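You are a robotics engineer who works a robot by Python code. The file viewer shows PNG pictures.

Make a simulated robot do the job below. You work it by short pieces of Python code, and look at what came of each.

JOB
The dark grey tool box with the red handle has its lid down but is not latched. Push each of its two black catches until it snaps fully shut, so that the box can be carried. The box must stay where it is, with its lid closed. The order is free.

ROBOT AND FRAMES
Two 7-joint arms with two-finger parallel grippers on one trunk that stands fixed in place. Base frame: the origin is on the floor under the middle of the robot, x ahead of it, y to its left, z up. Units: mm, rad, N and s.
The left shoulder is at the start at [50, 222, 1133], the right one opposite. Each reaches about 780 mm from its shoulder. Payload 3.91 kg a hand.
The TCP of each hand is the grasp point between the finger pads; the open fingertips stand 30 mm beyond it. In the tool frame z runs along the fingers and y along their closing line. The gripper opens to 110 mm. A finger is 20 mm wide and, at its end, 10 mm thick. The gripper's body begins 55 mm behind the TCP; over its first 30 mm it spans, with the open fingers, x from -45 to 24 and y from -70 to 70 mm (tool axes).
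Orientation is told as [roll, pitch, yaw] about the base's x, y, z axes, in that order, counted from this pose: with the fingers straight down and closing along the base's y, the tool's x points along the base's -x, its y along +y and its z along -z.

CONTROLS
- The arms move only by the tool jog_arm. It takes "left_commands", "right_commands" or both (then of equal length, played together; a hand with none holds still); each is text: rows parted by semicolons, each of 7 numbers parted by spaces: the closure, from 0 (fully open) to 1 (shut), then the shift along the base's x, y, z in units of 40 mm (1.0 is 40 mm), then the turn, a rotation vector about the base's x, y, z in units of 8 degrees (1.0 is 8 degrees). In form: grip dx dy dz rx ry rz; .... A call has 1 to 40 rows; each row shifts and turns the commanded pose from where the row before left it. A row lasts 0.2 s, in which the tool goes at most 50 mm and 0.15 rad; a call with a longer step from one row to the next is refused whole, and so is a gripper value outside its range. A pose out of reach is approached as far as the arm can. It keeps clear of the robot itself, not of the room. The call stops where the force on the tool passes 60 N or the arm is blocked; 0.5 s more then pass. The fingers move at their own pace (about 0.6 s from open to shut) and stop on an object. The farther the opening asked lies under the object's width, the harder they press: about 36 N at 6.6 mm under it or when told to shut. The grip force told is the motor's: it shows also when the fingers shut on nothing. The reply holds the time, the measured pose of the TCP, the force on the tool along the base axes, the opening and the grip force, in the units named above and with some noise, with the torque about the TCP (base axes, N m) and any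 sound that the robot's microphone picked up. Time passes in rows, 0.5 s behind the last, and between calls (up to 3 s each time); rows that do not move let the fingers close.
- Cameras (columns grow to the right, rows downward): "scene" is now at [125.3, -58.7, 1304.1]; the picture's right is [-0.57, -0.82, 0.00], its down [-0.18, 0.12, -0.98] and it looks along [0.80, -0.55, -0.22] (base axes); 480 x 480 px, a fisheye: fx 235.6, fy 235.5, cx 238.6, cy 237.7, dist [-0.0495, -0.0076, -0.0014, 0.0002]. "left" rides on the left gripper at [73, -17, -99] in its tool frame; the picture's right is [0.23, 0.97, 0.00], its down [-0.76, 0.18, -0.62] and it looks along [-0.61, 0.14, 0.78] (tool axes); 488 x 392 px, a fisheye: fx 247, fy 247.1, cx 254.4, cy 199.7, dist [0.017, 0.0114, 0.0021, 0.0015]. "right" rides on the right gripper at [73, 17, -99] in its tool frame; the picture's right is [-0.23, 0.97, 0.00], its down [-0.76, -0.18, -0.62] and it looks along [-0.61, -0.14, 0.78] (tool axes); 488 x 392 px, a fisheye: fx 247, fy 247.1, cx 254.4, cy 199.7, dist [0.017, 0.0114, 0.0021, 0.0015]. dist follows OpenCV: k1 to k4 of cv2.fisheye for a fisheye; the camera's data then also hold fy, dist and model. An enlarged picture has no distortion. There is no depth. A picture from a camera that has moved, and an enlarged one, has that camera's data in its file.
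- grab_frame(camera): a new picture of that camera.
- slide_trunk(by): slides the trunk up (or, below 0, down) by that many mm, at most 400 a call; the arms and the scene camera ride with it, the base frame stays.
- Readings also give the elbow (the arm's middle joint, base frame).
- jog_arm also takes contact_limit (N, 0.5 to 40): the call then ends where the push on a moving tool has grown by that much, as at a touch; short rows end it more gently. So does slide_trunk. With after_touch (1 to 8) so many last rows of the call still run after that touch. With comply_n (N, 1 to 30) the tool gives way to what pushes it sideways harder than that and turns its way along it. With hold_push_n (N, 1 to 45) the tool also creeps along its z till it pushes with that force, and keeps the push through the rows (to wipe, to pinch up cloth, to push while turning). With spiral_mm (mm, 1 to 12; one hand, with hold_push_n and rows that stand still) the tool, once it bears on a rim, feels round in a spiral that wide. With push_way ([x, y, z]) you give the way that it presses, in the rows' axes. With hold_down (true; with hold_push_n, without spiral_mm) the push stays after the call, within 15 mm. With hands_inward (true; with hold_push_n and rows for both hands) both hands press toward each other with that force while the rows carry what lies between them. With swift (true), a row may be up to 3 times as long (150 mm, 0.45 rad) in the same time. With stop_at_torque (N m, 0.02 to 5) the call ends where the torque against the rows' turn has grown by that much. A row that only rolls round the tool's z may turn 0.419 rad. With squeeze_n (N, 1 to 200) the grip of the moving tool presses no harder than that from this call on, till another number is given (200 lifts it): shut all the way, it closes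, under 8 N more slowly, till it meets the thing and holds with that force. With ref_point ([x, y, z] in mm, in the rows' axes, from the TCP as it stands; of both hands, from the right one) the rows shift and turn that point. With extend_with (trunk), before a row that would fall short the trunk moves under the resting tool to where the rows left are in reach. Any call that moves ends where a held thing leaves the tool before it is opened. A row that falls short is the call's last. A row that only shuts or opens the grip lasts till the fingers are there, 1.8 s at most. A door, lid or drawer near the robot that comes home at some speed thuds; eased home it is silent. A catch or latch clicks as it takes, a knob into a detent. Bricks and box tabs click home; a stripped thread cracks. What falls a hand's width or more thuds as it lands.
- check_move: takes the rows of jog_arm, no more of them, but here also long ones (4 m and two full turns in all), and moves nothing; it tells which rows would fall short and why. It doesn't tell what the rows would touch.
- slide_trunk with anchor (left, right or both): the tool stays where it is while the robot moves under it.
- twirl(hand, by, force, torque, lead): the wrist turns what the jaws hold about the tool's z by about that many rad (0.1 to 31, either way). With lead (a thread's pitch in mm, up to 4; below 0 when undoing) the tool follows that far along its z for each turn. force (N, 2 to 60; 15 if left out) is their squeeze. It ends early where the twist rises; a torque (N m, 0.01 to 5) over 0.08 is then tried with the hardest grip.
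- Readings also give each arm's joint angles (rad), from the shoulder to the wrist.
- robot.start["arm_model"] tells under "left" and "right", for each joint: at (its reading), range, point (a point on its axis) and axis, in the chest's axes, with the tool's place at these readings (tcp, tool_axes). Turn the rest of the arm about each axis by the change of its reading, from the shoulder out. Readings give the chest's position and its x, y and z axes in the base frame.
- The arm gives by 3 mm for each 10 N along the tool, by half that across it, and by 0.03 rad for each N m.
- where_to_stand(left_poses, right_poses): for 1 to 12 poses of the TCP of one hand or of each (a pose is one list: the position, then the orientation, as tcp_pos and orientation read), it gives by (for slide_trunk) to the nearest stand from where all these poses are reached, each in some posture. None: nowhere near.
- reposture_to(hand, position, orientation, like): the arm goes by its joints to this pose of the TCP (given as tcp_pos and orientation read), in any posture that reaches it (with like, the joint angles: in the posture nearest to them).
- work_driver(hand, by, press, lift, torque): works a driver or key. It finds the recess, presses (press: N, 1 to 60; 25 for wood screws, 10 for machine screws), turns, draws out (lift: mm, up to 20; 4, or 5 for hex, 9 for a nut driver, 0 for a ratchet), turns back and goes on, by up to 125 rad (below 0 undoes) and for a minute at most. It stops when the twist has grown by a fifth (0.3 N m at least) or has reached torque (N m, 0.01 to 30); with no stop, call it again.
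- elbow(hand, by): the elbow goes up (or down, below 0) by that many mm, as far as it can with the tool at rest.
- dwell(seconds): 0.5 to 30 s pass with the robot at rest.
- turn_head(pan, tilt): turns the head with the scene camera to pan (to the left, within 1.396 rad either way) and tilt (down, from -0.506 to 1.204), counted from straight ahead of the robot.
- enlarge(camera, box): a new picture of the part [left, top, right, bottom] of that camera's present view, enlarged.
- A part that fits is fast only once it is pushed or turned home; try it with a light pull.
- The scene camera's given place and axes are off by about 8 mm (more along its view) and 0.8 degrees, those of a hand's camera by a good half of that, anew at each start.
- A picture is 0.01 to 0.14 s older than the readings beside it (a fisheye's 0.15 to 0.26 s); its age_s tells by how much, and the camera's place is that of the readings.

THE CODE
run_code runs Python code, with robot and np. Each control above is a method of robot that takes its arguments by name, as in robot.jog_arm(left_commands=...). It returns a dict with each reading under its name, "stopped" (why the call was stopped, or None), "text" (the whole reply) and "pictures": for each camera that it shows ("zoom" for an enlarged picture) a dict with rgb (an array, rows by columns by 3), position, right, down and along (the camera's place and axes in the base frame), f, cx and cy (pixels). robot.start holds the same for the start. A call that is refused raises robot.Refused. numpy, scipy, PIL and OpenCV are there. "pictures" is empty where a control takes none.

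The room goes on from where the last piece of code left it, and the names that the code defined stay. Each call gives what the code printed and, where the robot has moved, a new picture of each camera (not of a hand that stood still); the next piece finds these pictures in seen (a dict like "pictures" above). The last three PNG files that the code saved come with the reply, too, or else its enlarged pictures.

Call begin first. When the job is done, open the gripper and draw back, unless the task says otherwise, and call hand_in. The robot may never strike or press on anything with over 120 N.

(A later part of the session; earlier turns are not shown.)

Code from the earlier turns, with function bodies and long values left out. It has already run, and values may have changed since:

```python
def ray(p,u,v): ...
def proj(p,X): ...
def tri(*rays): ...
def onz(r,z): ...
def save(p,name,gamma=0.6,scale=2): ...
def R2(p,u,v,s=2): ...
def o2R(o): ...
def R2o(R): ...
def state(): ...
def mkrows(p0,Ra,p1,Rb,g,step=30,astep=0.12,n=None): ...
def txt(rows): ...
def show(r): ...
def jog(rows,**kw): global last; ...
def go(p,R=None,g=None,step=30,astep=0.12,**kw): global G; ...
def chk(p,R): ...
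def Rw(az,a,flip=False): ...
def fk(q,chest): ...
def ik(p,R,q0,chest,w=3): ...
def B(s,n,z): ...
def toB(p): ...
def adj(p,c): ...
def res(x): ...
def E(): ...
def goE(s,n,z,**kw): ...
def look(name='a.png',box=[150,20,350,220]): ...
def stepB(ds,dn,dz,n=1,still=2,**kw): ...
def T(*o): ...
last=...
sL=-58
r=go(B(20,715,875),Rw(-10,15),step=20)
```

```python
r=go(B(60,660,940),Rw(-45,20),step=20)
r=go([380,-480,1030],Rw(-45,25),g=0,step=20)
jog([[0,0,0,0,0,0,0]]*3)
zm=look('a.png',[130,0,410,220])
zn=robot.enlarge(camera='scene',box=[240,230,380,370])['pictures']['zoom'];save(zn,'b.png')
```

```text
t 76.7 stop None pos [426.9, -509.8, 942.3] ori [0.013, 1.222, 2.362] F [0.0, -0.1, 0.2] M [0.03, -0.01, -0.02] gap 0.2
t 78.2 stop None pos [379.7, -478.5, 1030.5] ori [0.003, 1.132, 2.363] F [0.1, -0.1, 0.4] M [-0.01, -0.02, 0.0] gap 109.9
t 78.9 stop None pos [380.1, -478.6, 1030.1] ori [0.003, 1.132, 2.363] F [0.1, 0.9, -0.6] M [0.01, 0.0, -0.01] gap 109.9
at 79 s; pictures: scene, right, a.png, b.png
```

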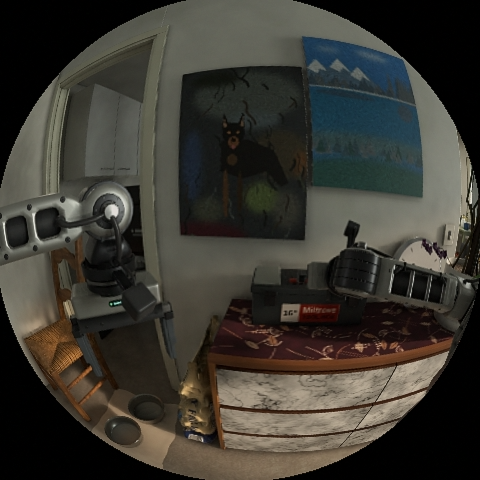

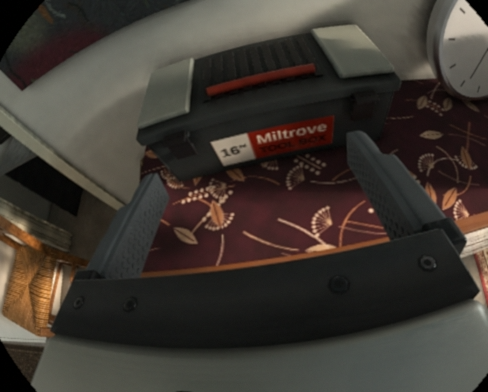

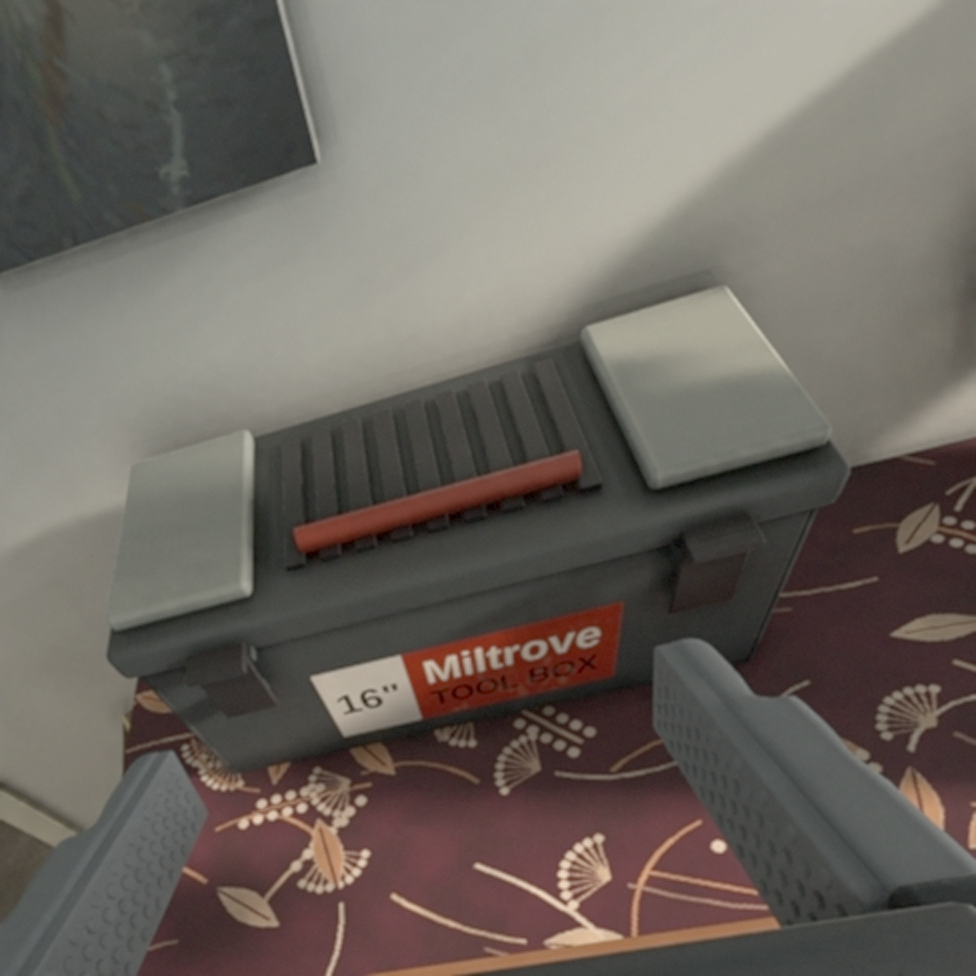

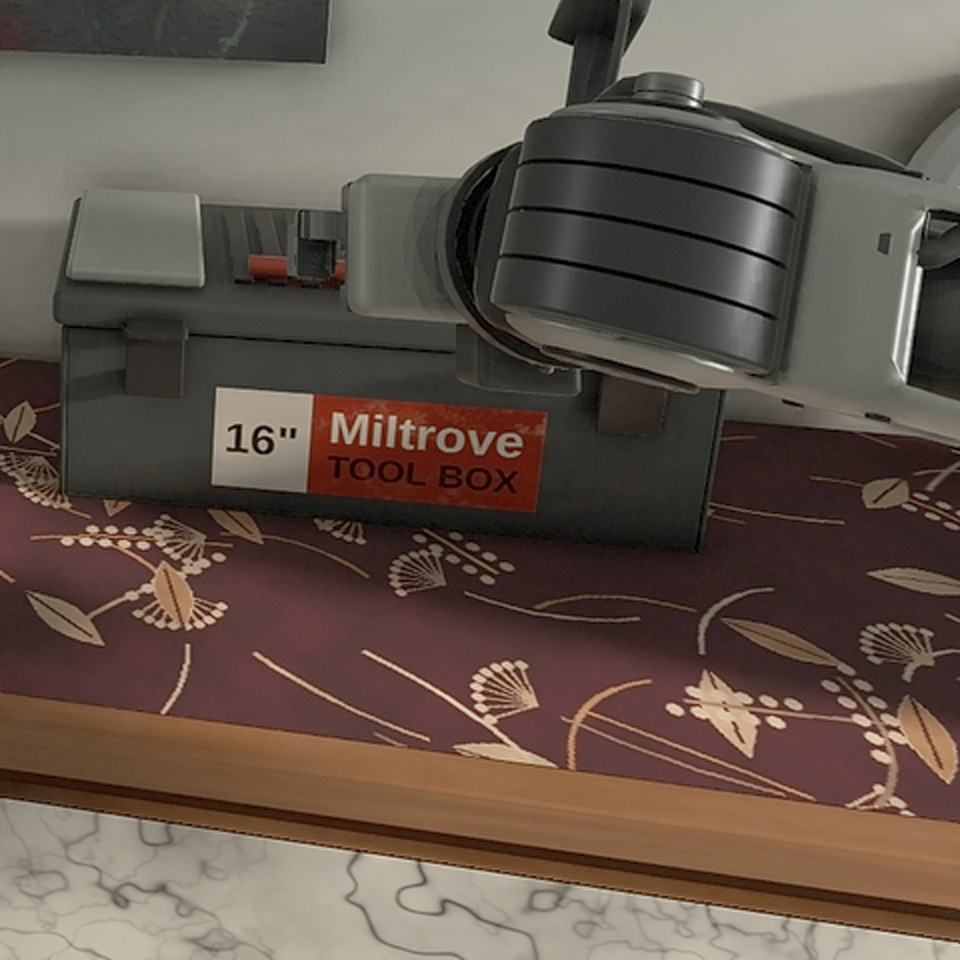

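Request:
hand_in()

```text
Handed in.
```

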